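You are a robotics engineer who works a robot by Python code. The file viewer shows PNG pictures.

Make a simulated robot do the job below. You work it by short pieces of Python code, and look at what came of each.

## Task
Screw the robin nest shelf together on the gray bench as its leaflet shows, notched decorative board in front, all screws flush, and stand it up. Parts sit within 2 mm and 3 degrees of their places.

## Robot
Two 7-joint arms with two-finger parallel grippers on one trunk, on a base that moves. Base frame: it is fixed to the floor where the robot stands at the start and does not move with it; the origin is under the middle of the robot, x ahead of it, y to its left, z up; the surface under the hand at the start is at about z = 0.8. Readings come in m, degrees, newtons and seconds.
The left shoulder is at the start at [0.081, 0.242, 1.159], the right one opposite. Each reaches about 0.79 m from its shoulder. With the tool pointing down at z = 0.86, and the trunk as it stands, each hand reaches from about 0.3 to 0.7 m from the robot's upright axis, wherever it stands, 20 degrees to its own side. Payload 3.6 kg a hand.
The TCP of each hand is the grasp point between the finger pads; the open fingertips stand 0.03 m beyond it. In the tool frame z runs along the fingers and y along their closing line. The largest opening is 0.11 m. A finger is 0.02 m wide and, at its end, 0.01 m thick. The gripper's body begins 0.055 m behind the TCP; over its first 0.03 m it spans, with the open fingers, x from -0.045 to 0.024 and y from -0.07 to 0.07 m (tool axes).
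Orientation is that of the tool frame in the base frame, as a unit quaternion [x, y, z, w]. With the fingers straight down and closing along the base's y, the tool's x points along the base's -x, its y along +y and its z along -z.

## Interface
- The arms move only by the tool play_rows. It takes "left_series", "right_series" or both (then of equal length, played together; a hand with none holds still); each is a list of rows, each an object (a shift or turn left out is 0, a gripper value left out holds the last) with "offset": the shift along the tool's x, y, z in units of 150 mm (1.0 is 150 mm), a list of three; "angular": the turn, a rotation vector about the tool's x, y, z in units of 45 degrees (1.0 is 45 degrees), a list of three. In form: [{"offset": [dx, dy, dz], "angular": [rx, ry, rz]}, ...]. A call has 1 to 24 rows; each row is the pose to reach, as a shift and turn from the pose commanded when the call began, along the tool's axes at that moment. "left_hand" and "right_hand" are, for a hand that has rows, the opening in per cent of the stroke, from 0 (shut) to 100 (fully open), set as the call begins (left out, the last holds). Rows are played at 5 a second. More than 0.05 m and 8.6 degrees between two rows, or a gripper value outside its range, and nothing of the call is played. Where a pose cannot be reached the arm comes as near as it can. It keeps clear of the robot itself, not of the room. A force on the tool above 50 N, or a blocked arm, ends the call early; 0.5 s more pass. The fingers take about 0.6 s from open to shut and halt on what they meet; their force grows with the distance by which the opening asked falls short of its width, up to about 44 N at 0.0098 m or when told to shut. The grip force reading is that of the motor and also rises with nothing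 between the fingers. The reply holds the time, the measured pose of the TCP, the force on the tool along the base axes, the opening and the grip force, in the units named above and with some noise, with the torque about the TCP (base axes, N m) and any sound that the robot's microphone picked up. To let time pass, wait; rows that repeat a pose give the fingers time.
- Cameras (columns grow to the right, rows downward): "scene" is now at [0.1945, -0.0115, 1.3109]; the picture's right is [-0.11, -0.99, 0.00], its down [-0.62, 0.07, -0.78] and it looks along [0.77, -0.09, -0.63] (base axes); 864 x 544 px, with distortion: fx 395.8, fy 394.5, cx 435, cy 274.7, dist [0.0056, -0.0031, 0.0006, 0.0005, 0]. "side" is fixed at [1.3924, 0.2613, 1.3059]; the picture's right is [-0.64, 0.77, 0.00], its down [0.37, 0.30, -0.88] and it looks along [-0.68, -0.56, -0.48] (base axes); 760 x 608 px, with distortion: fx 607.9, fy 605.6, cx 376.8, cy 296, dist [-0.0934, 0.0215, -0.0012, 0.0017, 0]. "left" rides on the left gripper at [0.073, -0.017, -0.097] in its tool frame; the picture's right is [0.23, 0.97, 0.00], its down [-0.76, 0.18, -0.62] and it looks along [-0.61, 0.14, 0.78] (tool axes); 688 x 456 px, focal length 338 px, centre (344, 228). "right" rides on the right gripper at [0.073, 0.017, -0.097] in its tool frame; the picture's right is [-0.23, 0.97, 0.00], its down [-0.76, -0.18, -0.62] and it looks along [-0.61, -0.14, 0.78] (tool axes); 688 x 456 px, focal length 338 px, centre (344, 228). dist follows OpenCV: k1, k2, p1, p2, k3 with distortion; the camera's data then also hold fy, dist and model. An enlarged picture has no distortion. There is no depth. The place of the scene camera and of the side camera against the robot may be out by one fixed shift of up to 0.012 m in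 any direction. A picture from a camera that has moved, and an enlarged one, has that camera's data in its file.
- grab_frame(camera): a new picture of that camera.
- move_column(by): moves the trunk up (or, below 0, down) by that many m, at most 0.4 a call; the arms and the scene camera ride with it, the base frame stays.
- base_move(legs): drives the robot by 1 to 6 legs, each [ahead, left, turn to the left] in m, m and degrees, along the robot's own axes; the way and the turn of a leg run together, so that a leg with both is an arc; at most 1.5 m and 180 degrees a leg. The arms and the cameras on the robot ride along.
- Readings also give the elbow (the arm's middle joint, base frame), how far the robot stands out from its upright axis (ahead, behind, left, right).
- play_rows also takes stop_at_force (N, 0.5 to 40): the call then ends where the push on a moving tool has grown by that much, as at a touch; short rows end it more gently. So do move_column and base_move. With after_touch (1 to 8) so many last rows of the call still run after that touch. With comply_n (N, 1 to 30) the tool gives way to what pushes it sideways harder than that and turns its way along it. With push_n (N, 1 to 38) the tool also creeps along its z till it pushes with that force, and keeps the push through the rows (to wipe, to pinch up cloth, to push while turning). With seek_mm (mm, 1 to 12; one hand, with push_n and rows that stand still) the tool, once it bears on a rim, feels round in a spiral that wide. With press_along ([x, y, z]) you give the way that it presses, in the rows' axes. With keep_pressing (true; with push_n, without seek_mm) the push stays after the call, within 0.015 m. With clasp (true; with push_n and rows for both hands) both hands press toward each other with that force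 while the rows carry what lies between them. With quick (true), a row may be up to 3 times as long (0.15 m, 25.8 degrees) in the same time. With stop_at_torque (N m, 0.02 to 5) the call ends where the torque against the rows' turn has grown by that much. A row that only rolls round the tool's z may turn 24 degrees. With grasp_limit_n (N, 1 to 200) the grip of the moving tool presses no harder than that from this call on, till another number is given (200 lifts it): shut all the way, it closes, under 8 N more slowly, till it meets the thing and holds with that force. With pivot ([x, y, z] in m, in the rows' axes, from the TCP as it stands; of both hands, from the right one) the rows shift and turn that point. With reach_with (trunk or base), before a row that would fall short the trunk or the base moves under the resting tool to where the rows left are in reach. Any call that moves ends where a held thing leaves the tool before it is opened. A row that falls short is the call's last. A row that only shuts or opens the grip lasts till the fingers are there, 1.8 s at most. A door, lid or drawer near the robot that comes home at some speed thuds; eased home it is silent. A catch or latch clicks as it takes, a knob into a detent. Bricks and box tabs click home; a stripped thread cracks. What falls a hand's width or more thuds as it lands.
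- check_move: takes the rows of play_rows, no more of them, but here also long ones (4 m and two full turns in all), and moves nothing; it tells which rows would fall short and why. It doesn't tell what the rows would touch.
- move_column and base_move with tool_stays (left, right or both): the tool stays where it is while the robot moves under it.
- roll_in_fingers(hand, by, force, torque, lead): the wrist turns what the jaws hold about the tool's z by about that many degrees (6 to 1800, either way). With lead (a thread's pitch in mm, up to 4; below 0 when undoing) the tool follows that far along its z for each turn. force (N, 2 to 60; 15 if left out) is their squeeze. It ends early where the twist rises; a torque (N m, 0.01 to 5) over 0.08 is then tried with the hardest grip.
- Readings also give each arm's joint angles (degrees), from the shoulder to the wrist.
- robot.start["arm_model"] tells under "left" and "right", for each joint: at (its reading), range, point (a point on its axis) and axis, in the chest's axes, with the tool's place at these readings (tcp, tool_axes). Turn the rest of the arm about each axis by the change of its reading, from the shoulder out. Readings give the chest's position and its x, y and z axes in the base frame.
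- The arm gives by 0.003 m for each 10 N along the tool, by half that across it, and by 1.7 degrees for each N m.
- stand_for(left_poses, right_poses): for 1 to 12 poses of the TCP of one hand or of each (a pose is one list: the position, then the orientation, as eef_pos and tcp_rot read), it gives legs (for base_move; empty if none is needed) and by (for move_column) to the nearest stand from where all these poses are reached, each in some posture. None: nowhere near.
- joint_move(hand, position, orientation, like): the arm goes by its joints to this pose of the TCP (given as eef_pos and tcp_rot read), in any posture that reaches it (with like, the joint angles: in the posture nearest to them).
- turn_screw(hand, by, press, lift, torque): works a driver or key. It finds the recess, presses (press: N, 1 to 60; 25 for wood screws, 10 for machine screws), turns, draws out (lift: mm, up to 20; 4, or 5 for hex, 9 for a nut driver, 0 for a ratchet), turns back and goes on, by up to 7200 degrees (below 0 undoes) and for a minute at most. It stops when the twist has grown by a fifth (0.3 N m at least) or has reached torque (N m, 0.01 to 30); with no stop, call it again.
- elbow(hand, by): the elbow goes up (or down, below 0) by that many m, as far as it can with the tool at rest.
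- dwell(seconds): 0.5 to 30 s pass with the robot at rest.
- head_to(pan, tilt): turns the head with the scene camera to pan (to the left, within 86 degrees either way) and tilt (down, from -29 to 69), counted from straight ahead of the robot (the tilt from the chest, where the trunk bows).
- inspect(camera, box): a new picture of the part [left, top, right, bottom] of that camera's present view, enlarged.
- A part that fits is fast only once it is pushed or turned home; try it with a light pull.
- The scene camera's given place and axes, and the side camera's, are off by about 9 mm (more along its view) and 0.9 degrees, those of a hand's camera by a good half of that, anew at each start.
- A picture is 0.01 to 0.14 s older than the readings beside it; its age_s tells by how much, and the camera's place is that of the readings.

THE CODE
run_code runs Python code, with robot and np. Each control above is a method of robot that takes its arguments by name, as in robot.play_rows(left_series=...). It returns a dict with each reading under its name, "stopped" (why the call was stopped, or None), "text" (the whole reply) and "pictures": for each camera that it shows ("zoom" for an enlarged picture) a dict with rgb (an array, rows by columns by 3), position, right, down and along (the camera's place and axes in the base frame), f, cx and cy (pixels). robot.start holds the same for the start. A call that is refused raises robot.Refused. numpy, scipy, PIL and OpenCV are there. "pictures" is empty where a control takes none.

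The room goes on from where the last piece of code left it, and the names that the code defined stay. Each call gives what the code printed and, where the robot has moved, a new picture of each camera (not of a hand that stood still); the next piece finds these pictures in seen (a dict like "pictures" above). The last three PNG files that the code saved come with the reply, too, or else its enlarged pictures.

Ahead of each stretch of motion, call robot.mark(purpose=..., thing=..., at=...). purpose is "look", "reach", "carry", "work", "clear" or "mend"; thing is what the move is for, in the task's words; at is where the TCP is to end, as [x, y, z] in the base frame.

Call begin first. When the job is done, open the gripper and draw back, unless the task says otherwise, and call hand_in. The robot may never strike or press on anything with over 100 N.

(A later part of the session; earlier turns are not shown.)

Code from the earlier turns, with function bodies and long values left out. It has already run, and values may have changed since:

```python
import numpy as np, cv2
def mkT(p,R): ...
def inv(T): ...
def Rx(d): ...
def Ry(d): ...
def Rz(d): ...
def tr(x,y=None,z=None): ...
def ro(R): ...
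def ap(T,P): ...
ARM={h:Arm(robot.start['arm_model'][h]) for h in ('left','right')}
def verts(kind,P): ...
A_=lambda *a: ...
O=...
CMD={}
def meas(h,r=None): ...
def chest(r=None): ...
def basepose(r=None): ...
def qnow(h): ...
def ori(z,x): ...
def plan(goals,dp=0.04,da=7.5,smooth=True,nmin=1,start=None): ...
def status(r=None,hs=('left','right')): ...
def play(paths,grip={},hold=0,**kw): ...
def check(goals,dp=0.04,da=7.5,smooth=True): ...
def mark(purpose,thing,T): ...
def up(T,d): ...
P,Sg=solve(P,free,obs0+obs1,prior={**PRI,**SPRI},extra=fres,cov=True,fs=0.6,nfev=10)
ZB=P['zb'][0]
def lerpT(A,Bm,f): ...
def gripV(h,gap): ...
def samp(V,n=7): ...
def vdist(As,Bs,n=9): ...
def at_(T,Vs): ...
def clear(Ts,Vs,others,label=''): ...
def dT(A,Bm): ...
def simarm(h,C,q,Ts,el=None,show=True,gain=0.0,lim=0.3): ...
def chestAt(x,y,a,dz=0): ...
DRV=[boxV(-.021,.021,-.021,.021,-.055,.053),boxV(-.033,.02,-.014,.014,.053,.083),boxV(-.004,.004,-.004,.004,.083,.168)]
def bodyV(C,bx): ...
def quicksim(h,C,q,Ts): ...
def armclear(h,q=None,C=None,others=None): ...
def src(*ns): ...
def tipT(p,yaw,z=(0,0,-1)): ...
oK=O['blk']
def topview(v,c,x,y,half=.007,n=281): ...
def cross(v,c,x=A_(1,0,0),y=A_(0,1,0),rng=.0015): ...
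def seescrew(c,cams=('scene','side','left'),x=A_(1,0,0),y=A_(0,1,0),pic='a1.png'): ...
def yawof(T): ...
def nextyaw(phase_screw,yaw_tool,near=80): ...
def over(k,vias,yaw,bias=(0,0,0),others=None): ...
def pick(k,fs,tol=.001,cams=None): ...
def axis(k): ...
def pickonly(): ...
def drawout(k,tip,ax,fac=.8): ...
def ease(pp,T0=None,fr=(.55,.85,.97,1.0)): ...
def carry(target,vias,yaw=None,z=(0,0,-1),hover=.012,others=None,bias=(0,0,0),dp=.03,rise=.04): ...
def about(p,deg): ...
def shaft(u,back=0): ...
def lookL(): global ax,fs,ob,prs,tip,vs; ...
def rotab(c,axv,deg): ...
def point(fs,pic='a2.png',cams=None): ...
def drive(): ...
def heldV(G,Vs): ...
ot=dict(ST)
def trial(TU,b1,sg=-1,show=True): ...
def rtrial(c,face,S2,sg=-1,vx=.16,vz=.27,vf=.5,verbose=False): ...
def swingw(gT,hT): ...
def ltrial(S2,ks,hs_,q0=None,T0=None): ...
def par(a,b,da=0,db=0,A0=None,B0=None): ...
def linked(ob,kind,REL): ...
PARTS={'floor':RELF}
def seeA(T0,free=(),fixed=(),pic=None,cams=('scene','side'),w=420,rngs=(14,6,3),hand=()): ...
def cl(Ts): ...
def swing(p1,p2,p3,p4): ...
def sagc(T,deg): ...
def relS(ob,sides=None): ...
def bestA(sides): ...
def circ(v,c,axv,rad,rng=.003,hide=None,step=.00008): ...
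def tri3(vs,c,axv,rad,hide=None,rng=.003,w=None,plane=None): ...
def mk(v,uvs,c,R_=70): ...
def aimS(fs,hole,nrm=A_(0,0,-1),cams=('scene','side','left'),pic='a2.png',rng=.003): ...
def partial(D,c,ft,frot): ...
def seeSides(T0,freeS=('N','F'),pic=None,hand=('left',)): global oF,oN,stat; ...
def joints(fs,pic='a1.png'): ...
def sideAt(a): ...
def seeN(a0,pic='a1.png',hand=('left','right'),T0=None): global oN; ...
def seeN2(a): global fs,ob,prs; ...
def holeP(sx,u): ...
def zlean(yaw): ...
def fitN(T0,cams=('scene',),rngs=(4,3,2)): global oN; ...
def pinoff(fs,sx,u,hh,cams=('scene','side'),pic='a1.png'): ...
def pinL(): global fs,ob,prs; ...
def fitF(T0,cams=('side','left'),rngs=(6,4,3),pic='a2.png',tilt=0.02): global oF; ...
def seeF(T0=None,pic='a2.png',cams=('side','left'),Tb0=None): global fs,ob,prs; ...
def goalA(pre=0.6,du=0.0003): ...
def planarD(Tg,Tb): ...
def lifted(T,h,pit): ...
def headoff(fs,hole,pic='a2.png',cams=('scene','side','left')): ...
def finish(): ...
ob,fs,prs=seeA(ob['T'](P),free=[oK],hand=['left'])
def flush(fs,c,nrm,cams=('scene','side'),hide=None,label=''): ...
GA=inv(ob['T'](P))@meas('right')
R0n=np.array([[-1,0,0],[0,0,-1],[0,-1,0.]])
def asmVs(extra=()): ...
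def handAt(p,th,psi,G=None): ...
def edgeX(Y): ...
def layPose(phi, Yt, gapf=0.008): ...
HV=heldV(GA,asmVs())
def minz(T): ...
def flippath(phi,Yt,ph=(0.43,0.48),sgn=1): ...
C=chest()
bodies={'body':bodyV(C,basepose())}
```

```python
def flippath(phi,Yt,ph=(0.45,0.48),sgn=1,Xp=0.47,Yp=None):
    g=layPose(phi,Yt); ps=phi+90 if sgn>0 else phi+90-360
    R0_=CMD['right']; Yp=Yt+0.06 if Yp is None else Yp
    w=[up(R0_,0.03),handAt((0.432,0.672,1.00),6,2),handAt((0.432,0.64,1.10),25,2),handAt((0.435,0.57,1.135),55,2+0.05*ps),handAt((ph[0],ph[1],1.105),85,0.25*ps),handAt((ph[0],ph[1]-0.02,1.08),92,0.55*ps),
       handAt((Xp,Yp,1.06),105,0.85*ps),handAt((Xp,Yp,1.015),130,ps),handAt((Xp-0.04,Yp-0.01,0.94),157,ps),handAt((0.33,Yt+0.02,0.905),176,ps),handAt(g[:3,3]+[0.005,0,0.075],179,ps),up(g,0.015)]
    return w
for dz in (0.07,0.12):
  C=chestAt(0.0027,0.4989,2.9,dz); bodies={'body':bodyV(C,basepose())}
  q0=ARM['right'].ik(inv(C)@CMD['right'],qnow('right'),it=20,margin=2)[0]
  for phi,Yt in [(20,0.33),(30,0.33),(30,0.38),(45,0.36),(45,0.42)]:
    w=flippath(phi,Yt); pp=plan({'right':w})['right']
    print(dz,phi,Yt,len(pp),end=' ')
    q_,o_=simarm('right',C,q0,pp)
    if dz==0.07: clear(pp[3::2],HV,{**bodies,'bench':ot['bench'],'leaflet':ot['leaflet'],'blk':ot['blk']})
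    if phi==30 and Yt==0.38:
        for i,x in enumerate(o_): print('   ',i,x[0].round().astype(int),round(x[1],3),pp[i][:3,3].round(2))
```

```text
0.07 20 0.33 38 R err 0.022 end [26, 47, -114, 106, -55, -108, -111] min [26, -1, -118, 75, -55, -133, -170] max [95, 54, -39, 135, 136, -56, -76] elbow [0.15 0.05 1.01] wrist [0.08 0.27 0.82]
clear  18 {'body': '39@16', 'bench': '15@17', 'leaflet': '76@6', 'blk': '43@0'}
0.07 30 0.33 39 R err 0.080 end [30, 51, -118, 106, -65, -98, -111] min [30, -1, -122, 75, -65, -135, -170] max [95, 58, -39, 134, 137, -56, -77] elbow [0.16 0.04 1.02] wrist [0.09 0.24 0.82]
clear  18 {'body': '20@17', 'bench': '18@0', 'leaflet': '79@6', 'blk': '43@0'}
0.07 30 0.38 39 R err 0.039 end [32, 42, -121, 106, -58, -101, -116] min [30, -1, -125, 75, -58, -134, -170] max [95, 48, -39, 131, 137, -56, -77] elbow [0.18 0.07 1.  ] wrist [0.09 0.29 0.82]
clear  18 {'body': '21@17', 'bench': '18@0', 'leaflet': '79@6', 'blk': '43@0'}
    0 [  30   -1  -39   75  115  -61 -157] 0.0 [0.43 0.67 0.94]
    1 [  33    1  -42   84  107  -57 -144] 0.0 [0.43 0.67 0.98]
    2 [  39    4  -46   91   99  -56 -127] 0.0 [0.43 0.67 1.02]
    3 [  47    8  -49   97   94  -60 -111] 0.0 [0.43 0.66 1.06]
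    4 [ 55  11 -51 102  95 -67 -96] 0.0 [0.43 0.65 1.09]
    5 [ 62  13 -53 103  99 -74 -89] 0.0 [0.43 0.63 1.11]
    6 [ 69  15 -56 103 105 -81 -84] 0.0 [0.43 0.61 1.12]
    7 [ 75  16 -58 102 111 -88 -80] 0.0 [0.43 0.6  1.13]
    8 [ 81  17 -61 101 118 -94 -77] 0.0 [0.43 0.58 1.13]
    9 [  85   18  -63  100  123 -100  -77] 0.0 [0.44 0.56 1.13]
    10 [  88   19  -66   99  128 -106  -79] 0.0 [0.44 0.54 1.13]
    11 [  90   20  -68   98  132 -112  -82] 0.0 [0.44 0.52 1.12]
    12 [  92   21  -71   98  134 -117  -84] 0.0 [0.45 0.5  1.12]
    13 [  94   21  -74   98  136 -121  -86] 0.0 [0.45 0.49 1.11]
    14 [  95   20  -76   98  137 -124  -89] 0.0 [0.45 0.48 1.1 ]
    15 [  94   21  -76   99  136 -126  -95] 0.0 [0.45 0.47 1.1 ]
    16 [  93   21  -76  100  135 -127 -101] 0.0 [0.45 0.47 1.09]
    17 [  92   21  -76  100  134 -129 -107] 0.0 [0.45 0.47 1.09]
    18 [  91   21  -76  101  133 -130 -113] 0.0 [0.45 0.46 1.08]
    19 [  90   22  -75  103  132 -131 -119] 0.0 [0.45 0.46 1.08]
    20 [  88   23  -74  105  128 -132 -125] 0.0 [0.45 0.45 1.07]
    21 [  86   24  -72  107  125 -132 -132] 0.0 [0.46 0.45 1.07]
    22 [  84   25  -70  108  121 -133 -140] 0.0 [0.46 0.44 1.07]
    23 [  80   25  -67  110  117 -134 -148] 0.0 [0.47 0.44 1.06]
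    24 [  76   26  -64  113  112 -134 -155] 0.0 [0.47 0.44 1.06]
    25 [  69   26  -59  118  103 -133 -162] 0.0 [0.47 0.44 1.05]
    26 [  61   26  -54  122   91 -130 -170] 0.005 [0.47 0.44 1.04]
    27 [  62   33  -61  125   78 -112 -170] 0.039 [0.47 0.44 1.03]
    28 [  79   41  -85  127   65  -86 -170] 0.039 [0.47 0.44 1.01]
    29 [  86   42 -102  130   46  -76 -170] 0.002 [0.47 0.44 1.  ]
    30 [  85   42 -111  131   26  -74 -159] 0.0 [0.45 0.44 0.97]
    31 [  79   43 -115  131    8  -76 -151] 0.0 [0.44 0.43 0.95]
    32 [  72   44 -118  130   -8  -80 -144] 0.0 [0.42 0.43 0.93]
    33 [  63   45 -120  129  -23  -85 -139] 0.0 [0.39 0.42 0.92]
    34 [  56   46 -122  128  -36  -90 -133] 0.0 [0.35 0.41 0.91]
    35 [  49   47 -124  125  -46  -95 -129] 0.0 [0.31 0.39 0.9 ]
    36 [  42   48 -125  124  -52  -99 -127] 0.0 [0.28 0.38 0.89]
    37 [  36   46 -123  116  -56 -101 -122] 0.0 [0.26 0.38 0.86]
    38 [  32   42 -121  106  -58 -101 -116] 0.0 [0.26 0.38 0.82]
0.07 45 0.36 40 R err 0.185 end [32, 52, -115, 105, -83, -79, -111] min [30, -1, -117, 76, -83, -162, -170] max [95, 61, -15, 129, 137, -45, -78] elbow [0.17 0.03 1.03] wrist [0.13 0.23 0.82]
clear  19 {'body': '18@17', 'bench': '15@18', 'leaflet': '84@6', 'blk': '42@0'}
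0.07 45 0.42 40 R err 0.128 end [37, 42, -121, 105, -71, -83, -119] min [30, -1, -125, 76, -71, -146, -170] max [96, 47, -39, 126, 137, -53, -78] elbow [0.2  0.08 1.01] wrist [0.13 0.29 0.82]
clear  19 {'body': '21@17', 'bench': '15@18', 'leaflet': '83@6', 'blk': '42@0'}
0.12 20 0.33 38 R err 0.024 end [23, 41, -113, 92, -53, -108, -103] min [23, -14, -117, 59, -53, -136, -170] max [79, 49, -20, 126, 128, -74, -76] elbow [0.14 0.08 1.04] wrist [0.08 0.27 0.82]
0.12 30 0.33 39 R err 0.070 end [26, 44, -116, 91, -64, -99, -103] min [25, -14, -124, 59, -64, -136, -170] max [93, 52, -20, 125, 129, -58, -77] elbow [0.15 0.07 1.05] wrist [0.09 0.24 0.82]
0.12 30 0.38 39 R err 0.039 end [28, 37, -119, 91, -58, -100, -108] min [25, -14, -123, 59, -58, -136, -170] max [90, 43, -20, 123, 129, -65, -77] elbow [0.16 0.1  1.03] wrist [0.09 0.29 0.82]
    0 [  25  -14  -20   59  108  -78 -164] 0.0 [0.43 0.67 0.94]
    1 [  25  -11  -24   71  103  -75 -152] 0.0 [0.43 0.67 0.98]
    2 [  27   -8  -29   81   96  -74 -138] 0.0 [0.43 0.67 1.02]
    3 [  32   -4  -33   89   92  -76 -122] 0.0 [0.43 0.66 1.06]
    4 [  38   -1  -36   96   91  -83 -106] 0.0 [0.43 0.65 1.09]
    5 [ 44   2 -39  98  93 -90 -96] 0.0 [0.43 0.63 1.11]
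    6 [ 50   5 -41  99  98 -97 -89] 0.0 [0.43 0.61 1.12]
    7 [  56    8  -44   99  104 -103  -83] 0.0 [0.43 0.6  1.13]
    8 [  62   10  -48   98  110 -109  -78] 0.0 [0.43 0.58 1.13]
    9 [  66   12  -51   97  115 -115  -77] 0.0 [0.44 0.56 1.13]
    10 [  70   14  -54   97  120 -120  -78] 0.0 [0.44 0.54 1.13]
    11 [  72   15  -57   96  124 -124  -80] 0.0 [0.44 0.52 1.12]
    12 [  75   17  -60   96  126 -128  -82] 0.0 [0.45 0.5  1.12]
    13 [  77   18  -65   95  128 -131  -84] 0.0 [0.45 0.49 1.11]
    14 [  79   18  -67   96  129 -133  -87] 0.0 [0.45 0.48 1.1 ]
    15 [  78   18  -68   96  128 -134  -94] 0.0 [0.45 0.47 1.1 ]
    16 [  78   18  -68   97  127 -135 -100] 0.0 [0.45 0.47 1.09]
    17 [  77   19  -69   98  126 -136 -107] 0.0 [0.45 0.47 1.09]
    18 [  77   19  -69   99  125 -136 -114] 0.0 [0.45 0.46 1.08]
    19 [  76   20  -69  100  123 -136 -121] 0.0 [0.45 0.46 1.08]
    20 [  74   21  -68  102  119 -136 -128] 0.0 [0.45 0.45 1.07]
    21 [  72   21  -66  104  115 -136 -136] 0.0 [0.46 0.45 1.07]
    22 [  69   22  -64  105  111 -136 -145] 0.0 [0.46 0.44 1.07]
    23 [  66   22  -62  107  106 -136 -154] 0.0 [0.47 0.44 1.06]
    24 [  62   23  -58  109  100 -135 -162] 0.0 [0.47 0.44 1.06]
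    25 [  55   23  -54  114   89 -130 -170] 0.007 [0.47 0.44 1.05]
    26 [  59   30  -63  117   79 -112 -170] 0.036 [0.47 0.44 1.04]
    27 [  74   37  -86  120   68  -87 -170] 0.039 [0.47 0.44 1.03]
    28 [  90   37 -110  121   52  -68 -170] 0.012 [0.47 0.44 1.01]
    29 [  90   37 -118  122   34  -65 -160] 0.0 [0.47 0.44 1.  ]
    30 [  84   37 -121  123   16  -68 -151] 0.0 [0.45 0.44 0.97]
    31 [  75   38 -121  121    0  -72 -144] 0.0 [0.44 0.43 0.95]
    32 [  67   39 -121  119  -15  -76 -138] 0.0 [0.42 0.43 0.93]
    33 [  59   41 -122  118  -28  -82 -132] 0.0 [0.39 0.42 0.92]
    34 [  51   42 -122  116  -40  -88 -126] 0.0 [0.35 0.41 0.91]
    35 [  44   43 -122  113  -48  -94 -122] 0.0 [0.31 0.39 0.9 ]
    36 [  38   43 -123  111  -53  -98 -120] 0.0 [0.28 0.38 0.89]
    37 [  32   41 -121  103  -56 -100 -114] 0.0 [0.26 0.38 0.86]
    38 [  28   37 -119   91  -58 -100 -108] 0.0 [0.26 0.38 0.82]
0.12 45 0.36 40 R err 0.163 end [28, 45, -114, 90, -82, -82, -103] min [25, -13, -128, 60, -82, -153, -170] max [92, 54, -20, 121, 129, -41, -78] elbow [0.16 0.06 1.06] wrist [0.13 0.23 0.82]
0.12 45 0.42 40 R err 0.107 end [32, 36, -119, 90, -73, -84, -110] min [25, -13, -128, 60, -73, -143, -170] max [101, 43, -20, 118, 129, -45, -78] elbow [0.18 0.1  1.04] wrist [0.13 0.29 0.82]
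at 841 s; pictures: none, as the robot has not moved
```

```python
def flippath(phi,Yt,pa=(15,40,62,80,98)):
    g=layPose(phi,Yt); ps=phi+90
    R0_=CMD['right']; Yp=0.47
    w=[up(R0_,0.03),handAt((0.432,0.672,1.00),6,2),handAt((0.432,0.64,1.10),25,2),handAt((0.435,0.58,1.135),55,5),handAt((0.45,0.52,1.105),85,pa[0]),handAt((0.46,0.49,1.075),100,pa[1]),
       handAt((0.47,Yp,1.04),118,pa[2]),handAt((0.465,Yp-0.01,0.995),140,pa[3]),handAt((0.43,Yp-0.03,0.935),162,pa[4]),handAt((0.335,Yt+0.02,0.90),177,ps-5),handAt(g[:3,3]+[0.004,0,0.07],180,ps),up(g,0.015)]
    return w
C=chest(); bodies={'body':bodyV(C,basepose())}
for phi,Yt,pa in [(25,0.39,(15,40,62,80,98)),(25,0.39,(20,45,65,85,100)),(25,0.39,(10,30,50,72,95))]:
    w=flippath(phi,Yt,pa); pp=plan({'right':w})['right']
    print(phi,Yt,len(pp),end=' ')
    q_,o_=simarm('right',C,qnow('right'),pp)
    Q=np.array([x[0] for x in o_]); print('maxstep',np.abs(np.diff(Q,axis=0)).max(0).round())
    clear(pp[3::2],HV,{**bodies,'bench':ot['bench'],'leaflet':ot['leaflet'],'blk':ot['blk']})
    clear(pp[3::2],gripV('right',0.017),{**bodies,'bench':ot['bench'],'leaflet':ot['leaflet']})
    # held vs own arm
    dmin=[]
    for T,x in zip(pp,o_):
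        dmin.append(armclear('right',x[0],C,{'h':at_(T,HV),'body':bodies['body'][1:],'bench':ot['bench'],'leaf':ot['leaflet']}))
    print({k_:min(d[k_] for d in dmin) for k_ in dmin[0]})
    print([round(minz(T)-ZB,3) for T in pp])
```

```text
25 0.39 35 R err 0.000 end [40, 33, -133, 104, -36, -122, -106] min [30, -1, -139, 74, -36, -132, -157] max [96, 34, -38, 124, 133, -57, -73] elbow [0.21 0.12 1.  ] wrist [0.09 0.31 0.82]
maxstep [ 8.  4.  7. 10. 13.  7. 17.]
clear  16 {'body': '30@15', 'bench': '19@0', 'leaflet': '50@8', 'blk': '42@0'}
clear  16 {'body': '-44@14', 'bench': '43@15', 'leaflet': '212@13'}
{'h': 75, 'body': 9, 'bench': 99, 'leaf': 175}
[np.float64(-0.047), np.float64(-0.019), np.float64(0.001), np.float64(0.019), np.float64(0.033), np.float64(0.032), np.float64(0.032), np.float64(0.033), np.float64(0.036), np.float64(0.037), np.float64(0.037), np.float64(0.04), np.float64(0.048), np.float64(0.055), np.float64(0.057), np.float64(0.049), np.float64(0.043), np.float64(0.038), np.float64(0.033), np.float64(0.03), np.float64(0.029), np.float64(0.028), np.float64(0.03), np.float64(0.033), np.float64(0.039), np.float64(0.041), np.float64(0.045), np.float64(0.05), np.float64(0.058), np.float64(0.067), np.float64(0.076), np.float64(0.08), np.float64(0.077), np.float64(0.055), np.float64(0.015)]
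25 0.39 35 R err 0.000 end [39, 34, -131, 104, -39, -119, -108] min [30, -1, -136, 74, -39, -132, -158] max [95, 36, -38, 125, 134, -57, -74] elbow [0.21 0.11 1.  ] wrist [0.09 0.31 0.82]
maxstep [ 8.  4.  7. 10. 14.  7. 17.]
clear  16 {'body': '30@15', 'bench': '19@0', 'leaflet': '62@7', 'blk': '42@0'}
clear  16 {'body': '-44@14', 'bench': '43@15', 'leaflet': '211@13'}
{'h': 74, 'body': 9, 'bench': 99, 'leaf': 175}
[np.float64(-0.047), np.float64(-0.019), np.float64(0.001), np.float64(0.019), np.float64(0.033), np.float64(0.032), np.float64(0.032), np.float64(0.033), np.float64(0.035), np.float64(0.036), np.float64(0.037), np.float64(0.039), np.float64(0.045), np.float64(0.054), np.float64(0.058), np.float64(0.051), np.float64(0.045), np.float64(0.039), np.float64(0.034), np.float64(0.03), np.float64(0.029), np.float64(0.028), np.float64(0.029), np.float64(0.033), np.float64(0.037), np.float64(0.041), np.float64(0.044), np.float64(0.05), np.float64(0.058), np.float64(0.067), np.float64(0.076), np.float64(0.08), np.float64(0.077), np.float64(0.055), np.float64(0.015)]
25 0.39 35 R err 0.000 end [42, 32, -135, 104, -33, -124, -104] min [30, -1, -142, 74, -33, -137, -157] max [97, 33, -38, 124, 133, -57, -69] elbow [0.22 0.12 1.  ] wrist [0.09 0.31 0.82]
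maxstep [ 8.  4.  6. 10. 14.  7. 17.]
clear  16 {'body': '30@15', 'bench': '19@0', 'leaflet': '19@8', 'blk': '42@0'}
clear  16 {'body': '-44@14', 'bench': '43@15', 'leaflet': '214@13'}
{'h': 75, 'body': 9, 'bench': 99, 'leaf': 175}
[np.float64(-0.047), np.float64(-0.019), np.float64(0.001), np.float64(0.019), np.float64(0.033), np.float64(0.032), np.float64(0.032), np.float64(0.033), np.float64(0.036), np.float64(0.037), np.float64(0.038), np.float64(0.042), np.float64(0.05), np.float64(0.056), np.float64(0.054), np.float64(0.046), np.float64(0.039), np.float64(0.033), np.float64(0.03), np.float64(0.029), np.float64(0.028), np.float64(0.029), np.float64(0.032), np.float64(0.036), np.float64(0.04), np.float64(0.042), np.float64(0.046), np.float64(0.051), np.float64(0.059), np.float64(0.067), np.float64(0.076), np.float64(0.08), np.float64(0.077), np.float64(0.055), np.float64(0.015)]
at 841 s; pictures: none, as the robot has not moved
```

```python
phi,Yt=25,0.36
def sagged(T,M):  # command that makes up for the droop about the tool x under moment M
    return T
w=flippath(phi,Yt,(20,45,65,85,100)); prR=plan({'right':w})['right']
q_,o_=simarm('right',chest(),qnow('right'),prR)
clear(prR[3::2],HV,{**bodies,'bench':ot['bench'],'leaflet':ot['leaflet'],'blk':ot['blk']})
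clear(prR[3::2],gripV('right',0.017),{**bodies,'bench':ot['bench'],'leaflet':ot['leaflet']})
check({'right':w})
L0=CMD['left']
wl=[up(L0,0.02),tipT(A_(0.47,0.93,0.95),38),tipT(A_(0.31,1.02,0.96),55)]
plL=[up(L0,0.006)]+plan({'left':wl},start={'left':up(L0,0.006)})['left']; print(len(plL))
simarm('left',chest(),qnow('left'),plL)
check({'left':wl})
```

```text
R err 0.000 end [38, 40, -130, 105, -45, -116, -107] min [30, -1, -136, 74, -45, -132, -158] max [95, 42, -38, 125, 133, -57, -74] elbow [0.2  0.09 1.01] wrist [0.09 0.28 0.82]
clear  17 {'body': '43@15', 'bench': '15@16', 'leaflet': '58@8', 'blk': '43@0'}
clear  17 {'body': '-33@15', 'bench': '9@16', 'leaflet': '197@14'}
check(36 rows): every row is in reach
9
L err 0.000 end [95, 95, -73, 111, 145, -132, -62] min [86, 49, -73, 84, 131, -135, -69] max [95, 95, -67, 111, 145, -132, -62] elbow [0.03 1.06 1.24] wrist [0.31 1.02 1.32]
check(8 rows): every row is in reach
at 841 s; pictures: scene, side
```

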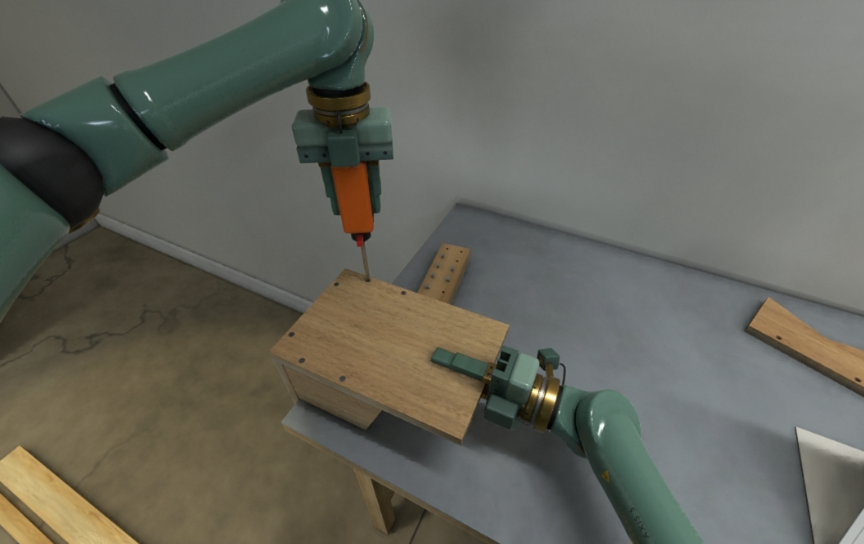

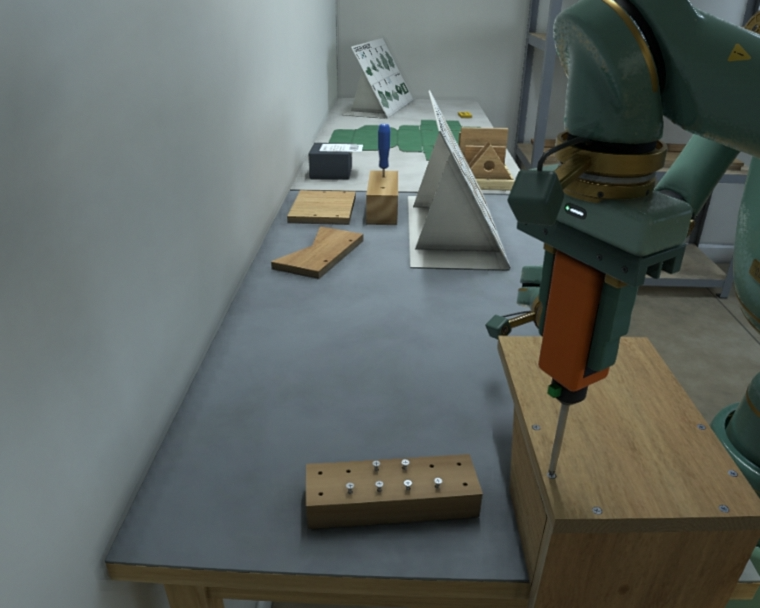

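```python
g=layPose(phi,Yt); ps=phi+90; pa=(20,45,65,85,100); Yp=0.47
R0_=CMD['right']
w=[tr(0,0.005,0.016)@lifted(R0_,0,0.8),handAt((0.432,0.684,0.995),-1,2),handAt((0.432,0.675,1.05),9,2),handAt((0.432,0.64,1.108),27,2),handAt((0.435,0.58,1.138),55,5),handAt((0.45,0.52,1.108),85,pa[0]),handAt((0.46,0.49,1.08),100,pa[1]),
   handAt((0.47,Yp,1.048),118,pa[2]),handAt((0.465,Yp-0.01,1.003),140,pa[3]),handAt((0.43,Yp-0.03,0.942),163,pa[4]),handAt((0.335,Yt+0.02,0.905),178,ps-5),handAt(g[:3,3]+[0.002,0,0.075],182,ps),handAt(g[:3,3]+[-0.002,0,0.02],182,ps)]
prR=[lerpT(R0_,w[0],0.4)]+ease(plan({'right':w},da=7.0,dp=0.035)['right']); print(len(prR))
q_,o_=simarm('right',chest(),qnow('right'),prR)
clear(prR[1:9],[HV[1]],{'bench':ot['bench']}); clear(prR[4::2],HV,{**bodies,'bench':ot['bench'],'leaflet':ot['leaflet'],'blk':ot['blk']})
ih=int(np.argmin([T[2,2] for T in prR])); print(ih)
pl,pr=par(plL,prR[:ih+1],db=5)
print('L-asm',min(vdist(at_(a,gripV('left',0.042)+DRV),at_(b,HV),5) for a,b in list(zip(pl,pr))[4:16]))
mark('carry','nest shelf',g); play({'left':pl,'right':pr}); status()
```

```text
44
R err 0.000 end [33, 42, -124, 104, -51, -112, -109] min [28, -6, -136, 65, -51, -135, -165] max [94, 43, -33, 126, 134, -63, -71] elbow [0.18 0.08 1.  ] wrist [0.08 0.28 0.82]
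clear  8 {'bench': '11@0'}
clear  20 {'body': '31@17', 'bench': '22@19', 'leaflet': '58@9', 'blk': '38@1'}
17
L-asm 0.06526547114061107
 L p=[0.31   1.0191 1.1309] z=[-0.003 -0.    -1.   ] x=[ 0.57   0.822 -0.002] F=[-0.5 -0.3 -3.2] M=[ 0.05 -0.04  0.  ] gap=0.0417 gf=43.9 q=[90, 94, -67, 111, 146, -133, -62] err=[1.5 0.8 2.9] mm 0.31 deg
 R p=[0.4511 0.5091 1.1017] z=[-0.015  0.063 -0.998] x=[0.901 0.433 0.014] F=[ 0.5 -0.1 -7.2] M=[0.17 0.17 0.02] gap=0.0174 gf=44.2 q=[97, 16, -80, 94, 133, -119, -84] err=[-1.4 -2.5  0.1] mm 2.03 deg
at 846 s; pictures: scene, right, left, side
```

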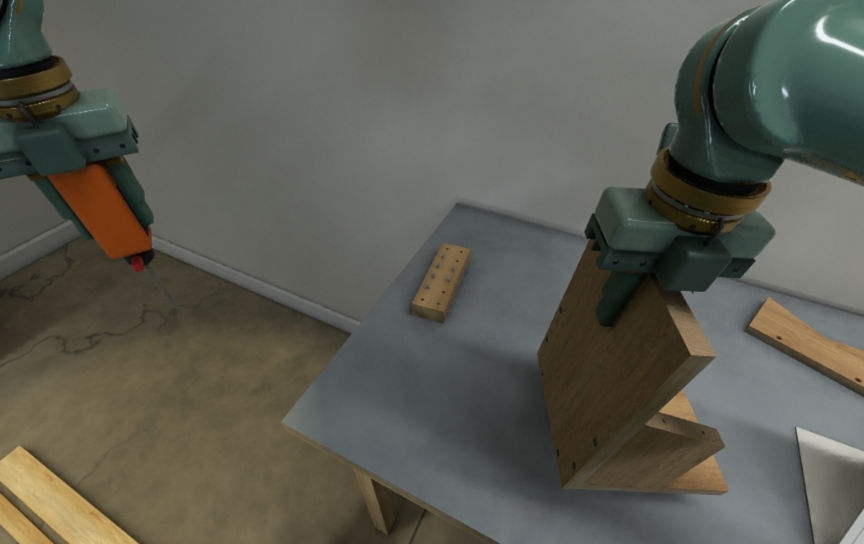

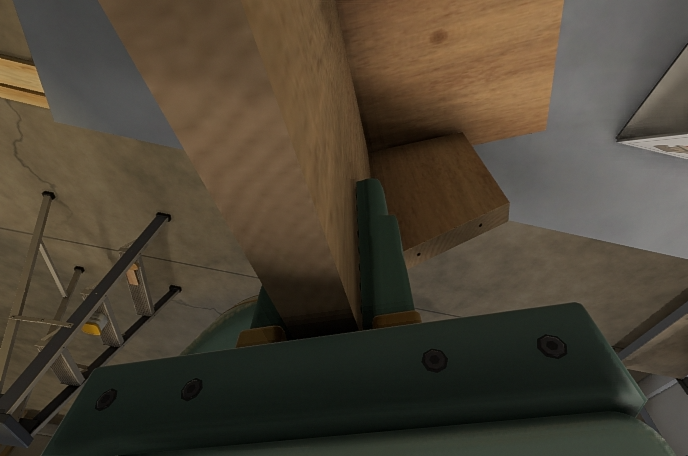

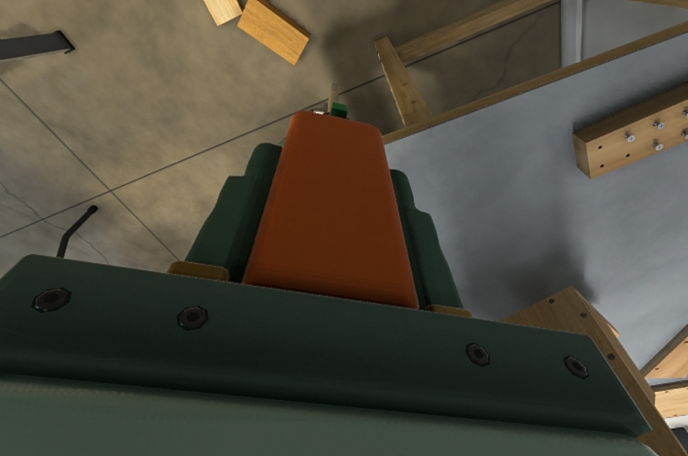

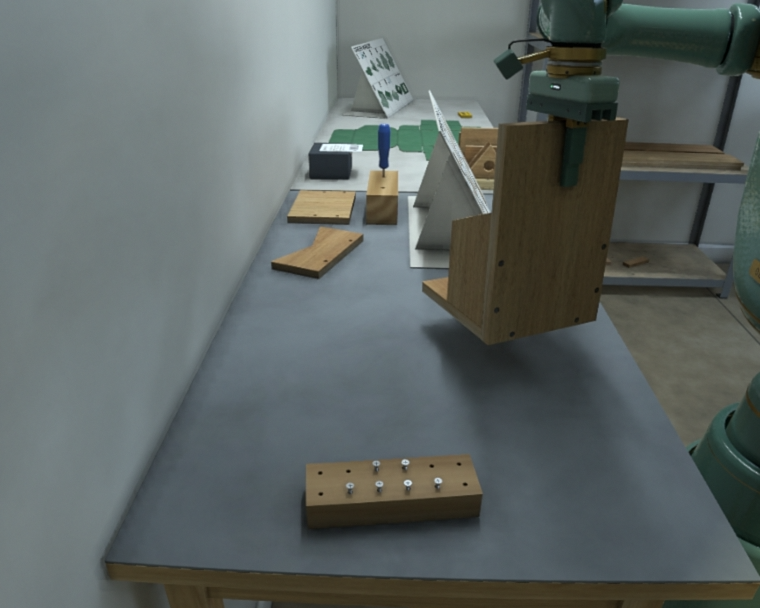

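```python
mark('carry','nest shelf',g); play({'right':prR[ih+1:]}); status()
ob,fs,prs=seeA(meas('right')@inv(GA),free=[oK],pic='a1.png')
Tb=ob['T'](P); print(Tb); print('grip',dT(inv(Tb)@meas('right'),GA))
print('back corners z',(ap(Tb,np.array([[x,-0.0172,u] for u in (0,0.2) for x in (-0.0925,0.0925)]))[:,2]-ZB)*1e3)
```

```text
L p=[0.3098 1.0188 1.1305] z=[-0.003 -0.    -1.   ] x=[ 0.57   0.822 -0.002] F=[-0.6 -0.6 -2.2] M=[ 0.03  0.02 -0.04] gap=0.0417 gf=44.1 q=[89, 94, -67, 111, 145, -133, -62] err=[1.3 0.4 2.5] mm 0.31 deg
 R p=[0.2526 0.3628 0.8241] z=[0.91  0.416 0.009] x=[-0.416  0.909  0.034] F=[ 0.1 -0.1 -8.8] M=[-0.5   1.02 -0.01] gap=0.0174 gf=44.3 q=[35, 41, -127, 106, -48, -115, -107] err=[-3.8  2.8 -1.3] mm 2.28 deg
sc:233/0.10 sc:481/0.43 sc:480/0.43 sc:248/0.29 sc:401/0.32 si:248/0.11 si:589/0.13 si:637/0.24 si:409/0.36 si:582/0.25
  shot156_scene [-0.3 -0.3 -0.8 -0.7  0.4  0.2] +- [0.1 0.1 0.1 0.2 0.2 0.2]
  back_123 [ 1.45 -0.64 -3.61 -0.11  6.65 -3.36] +- [0.02 0.06 0.04 0.12 0.12 0.11]
  blk0 [653.14 790.21 141.96] +- [0.02 0.04 0.39]
[[ 0.4152  0.0093 -0.9097  0.4693]
 [-0.909  -0.0342 -0.4153  0.463 ]
 [-0.035   0.9994 -0.0058  0.8326]
 [ 0.      0.      0.      1.    ]]
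grip dp [-0.97  3.01  1.01] mm, dr [0.34 0.21 0.15] deg
back corners z [20.3599 13.8908 19.2075 12.7384]
at 852 s; pictures: scene, right, side, a1.png
```

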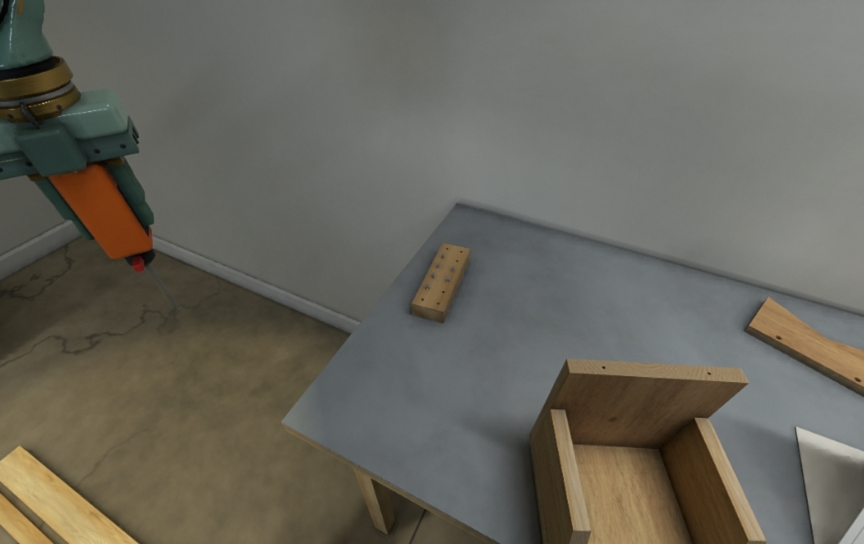

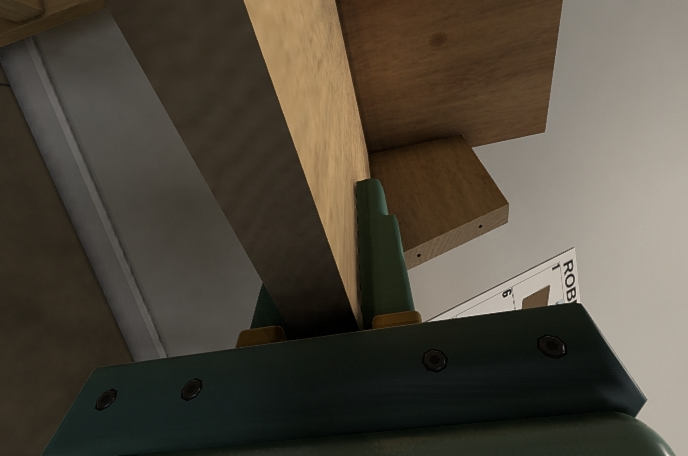

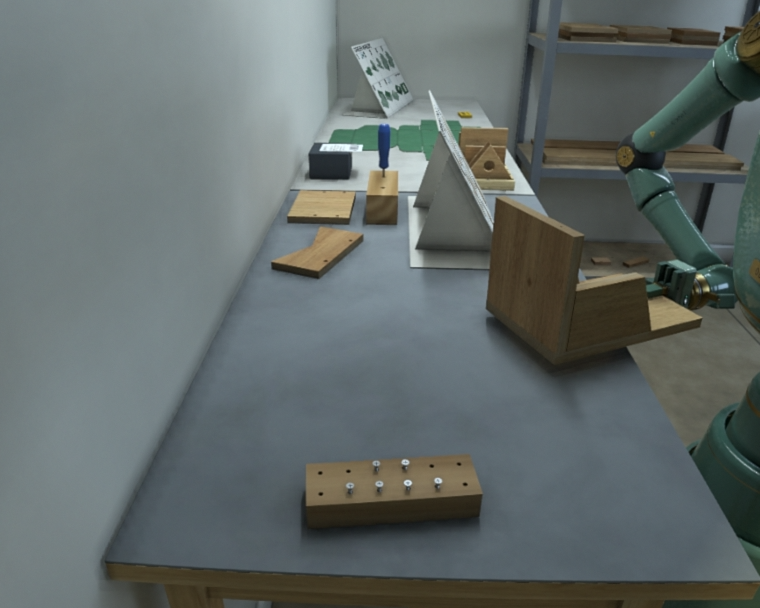

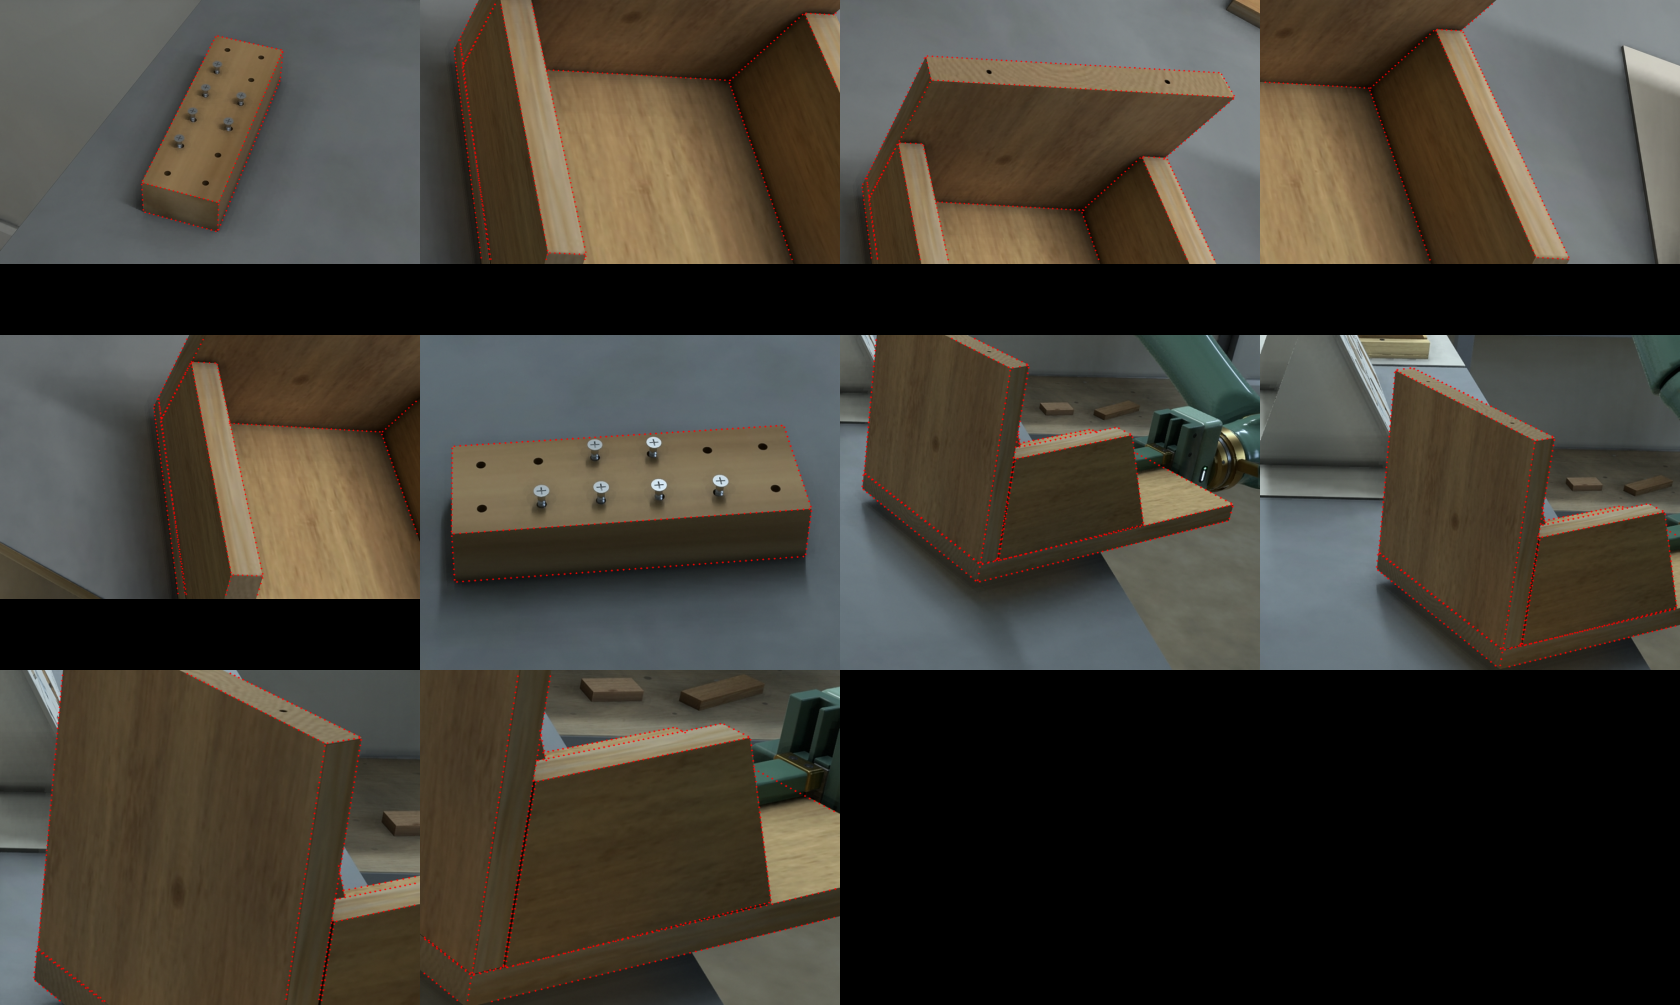

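```python
Tb=ob['T'](P)
ux=Tb[:3,2]*A_(1,1,0); ux/=np.linalg.norm(ux)
Rl_=np.c_[np.cross([0,0,1],ux),[0,0,1],ux]
cT=ap(Tb,A_(0,0,0.2377))
Tlay=mkT(A_(cT[0]+0.005,cT[1],ZB+0.0172),Rl_)@tr(0,0,-0.2377)
D=Tlay@inv(Tb); R0_=CMD['right']; Rland=D@R0_
def pitchA(T,deg,Ta): return rotab(T[:3,3],Ta[:3,0],deg)@T
print(ap(pitchA(np.eye(4)@tr(cT),1,Tlay)@tr(-cT),Tlay[:3,3])-Tlay[:3,3])
pp=[lerpT(R0_,up(Rland,0.008),0.5),up(Rland,0.008),up(Rland,0.004),up(Rland,0.0015),Rland]+[up(pitchA(Rland,-a,Tlay),-z_) for a,z_ in ((0.6,0.0004),(1.2,0.0008),(1.7,0.0012))]
mark('carry','nest shelf',Rland); play({'right':pp},stop_at_force=12); status()
ob,fs,prs=seeA(Tlay,free=[oK]); Tb=ob['T'](P)
print('back corners z',(ap(Tb,np.array([[x,-0.0172,u] for u in (0,0.2) for x in (-0.0925,0.0925)]))[:,2]-ZB)*1e3)
```

```text
[0.0002 0.0001 0.0042]
 L p=[0.3096 1.0189 1.1305] z=[-0.003 -0.    -1.   ] x=[ 0.57   0.822 -0.002] F=[ 0.4  0.8 -3.5] M=[-0.   -0.04  0.  ] gap=0.0417 gf=44.0 q=[89, 94, -67, 111, 145, -133, -62] err=[1.1 0.6 2.5] mm 0.31 deg
 R p=[0.2584 0.3605 0.8105] z=[ 0.908  0.42  -0.001] x=[-0.42   0.908 -0.008] F=[ 0.6 -0.4 -5.3] M=[ 0.13  0.42 -0.01] gap=0.0174 gf=44.3 q=[35, 40, -126, 102, -47, -113, -108] err=[-3.1  0.7  1.9] mm 1.46 deg
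sc:233/0.11 sc:472/0.49 sc:472/0.42 sc:249/0.35 sc:367/0.34 si:248/0.11 si:598/0.16 si:633/0.22 si:423/0.40 si:601/0.37
  shot157_scene [ 0.1 -0.6 -0.9 -1.1 -0.   0.9] +- [0.1 0.1 0.1 0.2 0.2 0.2]
  back_124 [ 0.12 -0.35  0.9  -9.39 -0.86  3.09] +- [0.02 0.06 0.04 0.12 0.12 0.12]
  blk0 [653.14 790.22 141.85] +- [0.02 0.04 0.39]
back corners z [-0.3683  1.2769  0.2578  1.9029]
at 854 s; pictures: scene, right, side, 1968_zoom.png, 1969_zoom.png, 1970_zoom.png
```

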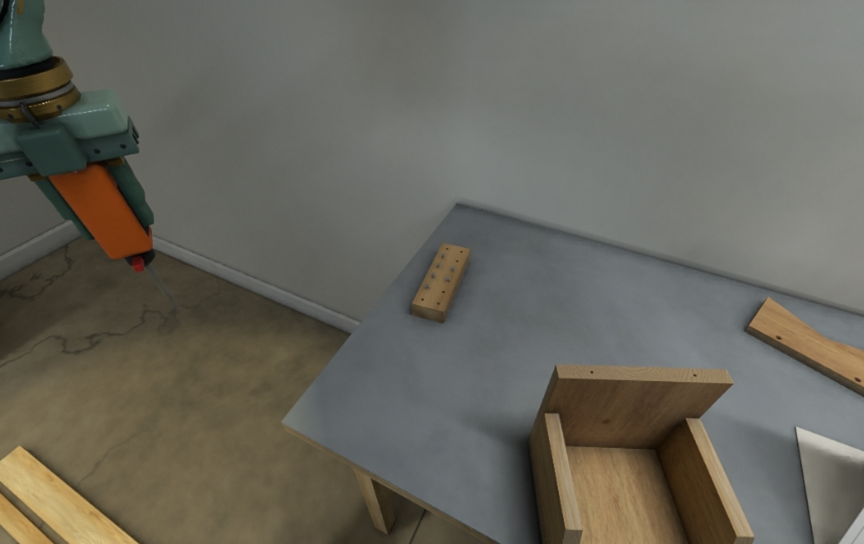

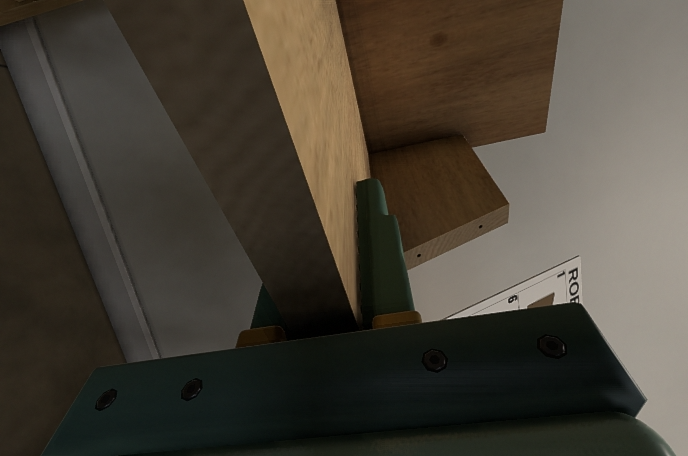

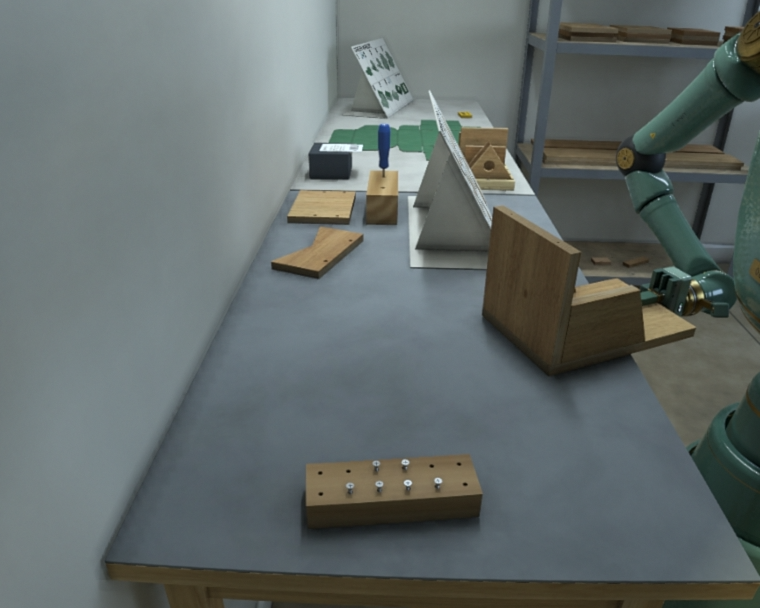

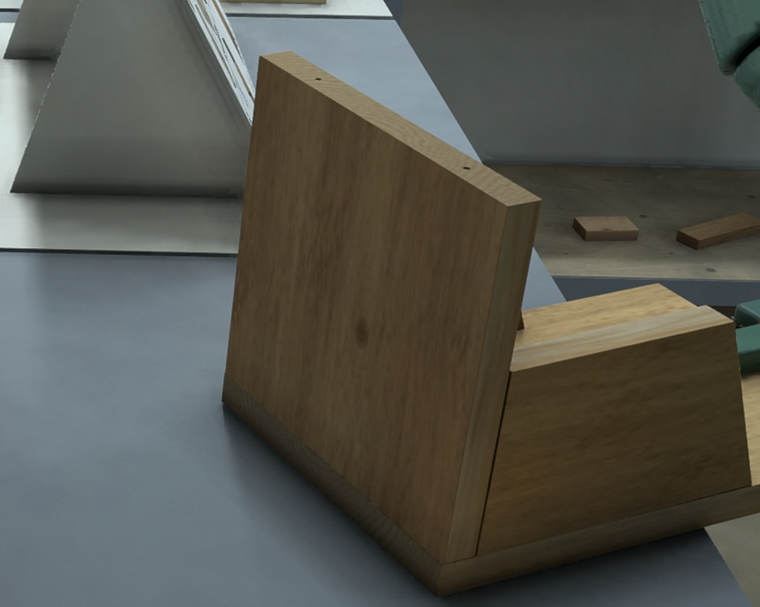

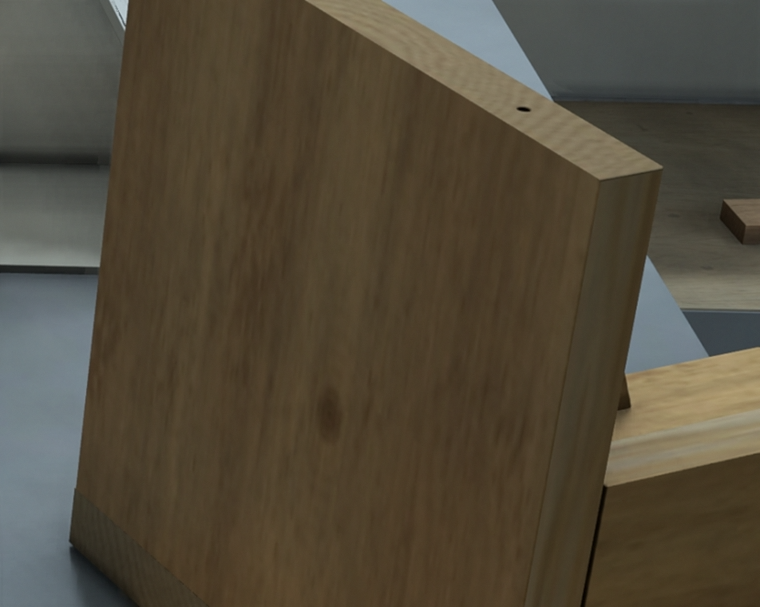

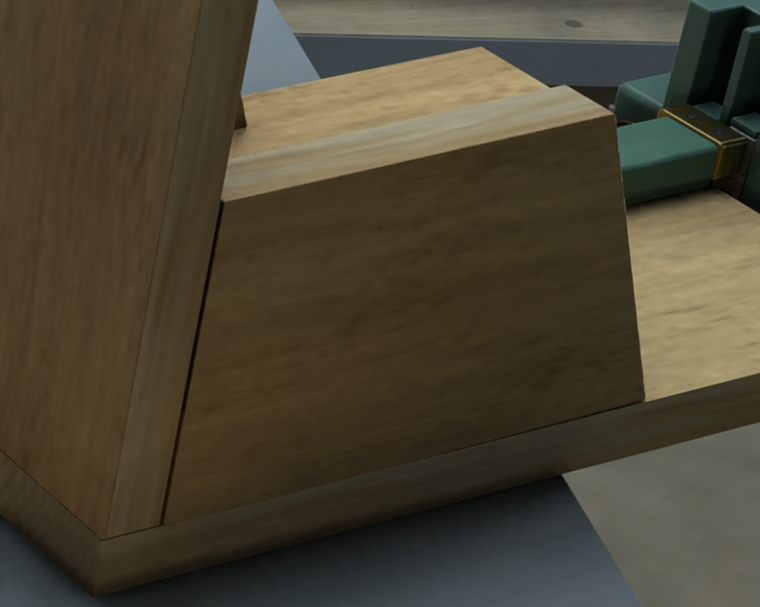

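```python
Tfr=O['front']['T'](P)
def gFront(Tf_,sg=1,h=0.032):
    x=sg*Tf_[:3,0]; return mkT(ap(Tf_,A_(0,h,0.0355)),ori(-Tf_[:3,1],x))
gF=gFront(Tfr)
ASM=at_(Tlay,asmVs())
def cylclear(bx,Vs,r=0.10):
    X=np.vstack([samp(V,9) for V in Vs]); return np.hypot(X[:,0]-bx[0],X[:,1]-bx[1]).min()-r
res=[]
for h_ in (20,30,40,50,60):
  for xb in (0.04,0.08,0.12):
    for yb in (0.05,0.1,0.15,0.2,0.25,0.3):
      cc=cylclear((xb,yb),ASM)
      if cc<0.04: continue
      for dz in (0.07,0.12):
        C=chestAt(xb,yb,h_,dz)
        q0=A_(95,18,-78,70,130,-120,-80)
        q1,e1=ARM['right'].ik(inv(C)@up(gF,0.30),q0,it=30,margin=2)
        Q,em,mg=quicksim('right',C,q1,[up(gF,z) for z in (0.25,0.2,0.15,0.1,0.05,0)])
        if max(e1,em)>0.002: continue
        cl_=armclear('right',Q[-1],C,{'leaf':ot['leaflet']})['leaf']
        res.append((np.hypot(xb-0.0,yb-0.5)+h_/200,h_,xb,yb,dz,round(cc,3),cl_,round(mg),Q[-1].round().astype(int).tolist()))
res.sort()
for r_ in res[:30]: print(r_)
```

```text
(np.float64(0.5700000000000001), 40, 0.12, 0.15, 0.07, np.float64(0.073), -33, 2, [52, 46, -51, 64, 92, -97, -170])
(np.float64(0.617612260356422), 40, 0.12, 0.1, 0.07, np.float64(0.109), -36, 3, [57, 38, -52, 56, 89, -98, -169])
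(np.float64(0.62), 50, 0.12, 0.15, 0.07, np.float64(0.073), 31, 3, [52, 67, -67, 75, 101, -80, -169])
(np.float64(0.6676122603564221), 50, 0.12, 0.1, 0.07, np.float64(0.109), 6, 7, [51, 58, -59, 70, 98, -88, -165])
(np.float64(0.7157252408878008), 50, 0.12, 0.05, 0.07, np.float64(0.149), -11, 9, [54, 49, -55, 63, 94, -93, -163])
(np.float64(0.717612260356422), 60, 0.12, 0.1, 0.07, np.float64(0.109), 77, 4, [61, 77, -87, 79, 107, -68, -168])
(np.float64(0.7657252408878007), 60, 0.12, 0.05, 0.07, np.float64(0.149), 50, 9, [55, 69, -73, 74, 104, -77, -163])
(np.float64(0.7657252408878007), 60, 0.12, 0.05, 0.12, np.float64(0.149), 59, 2, [49, 60, -70, 61, 101, -73, -170])
at 854 s; pictures: none, as the robot has not moved
```

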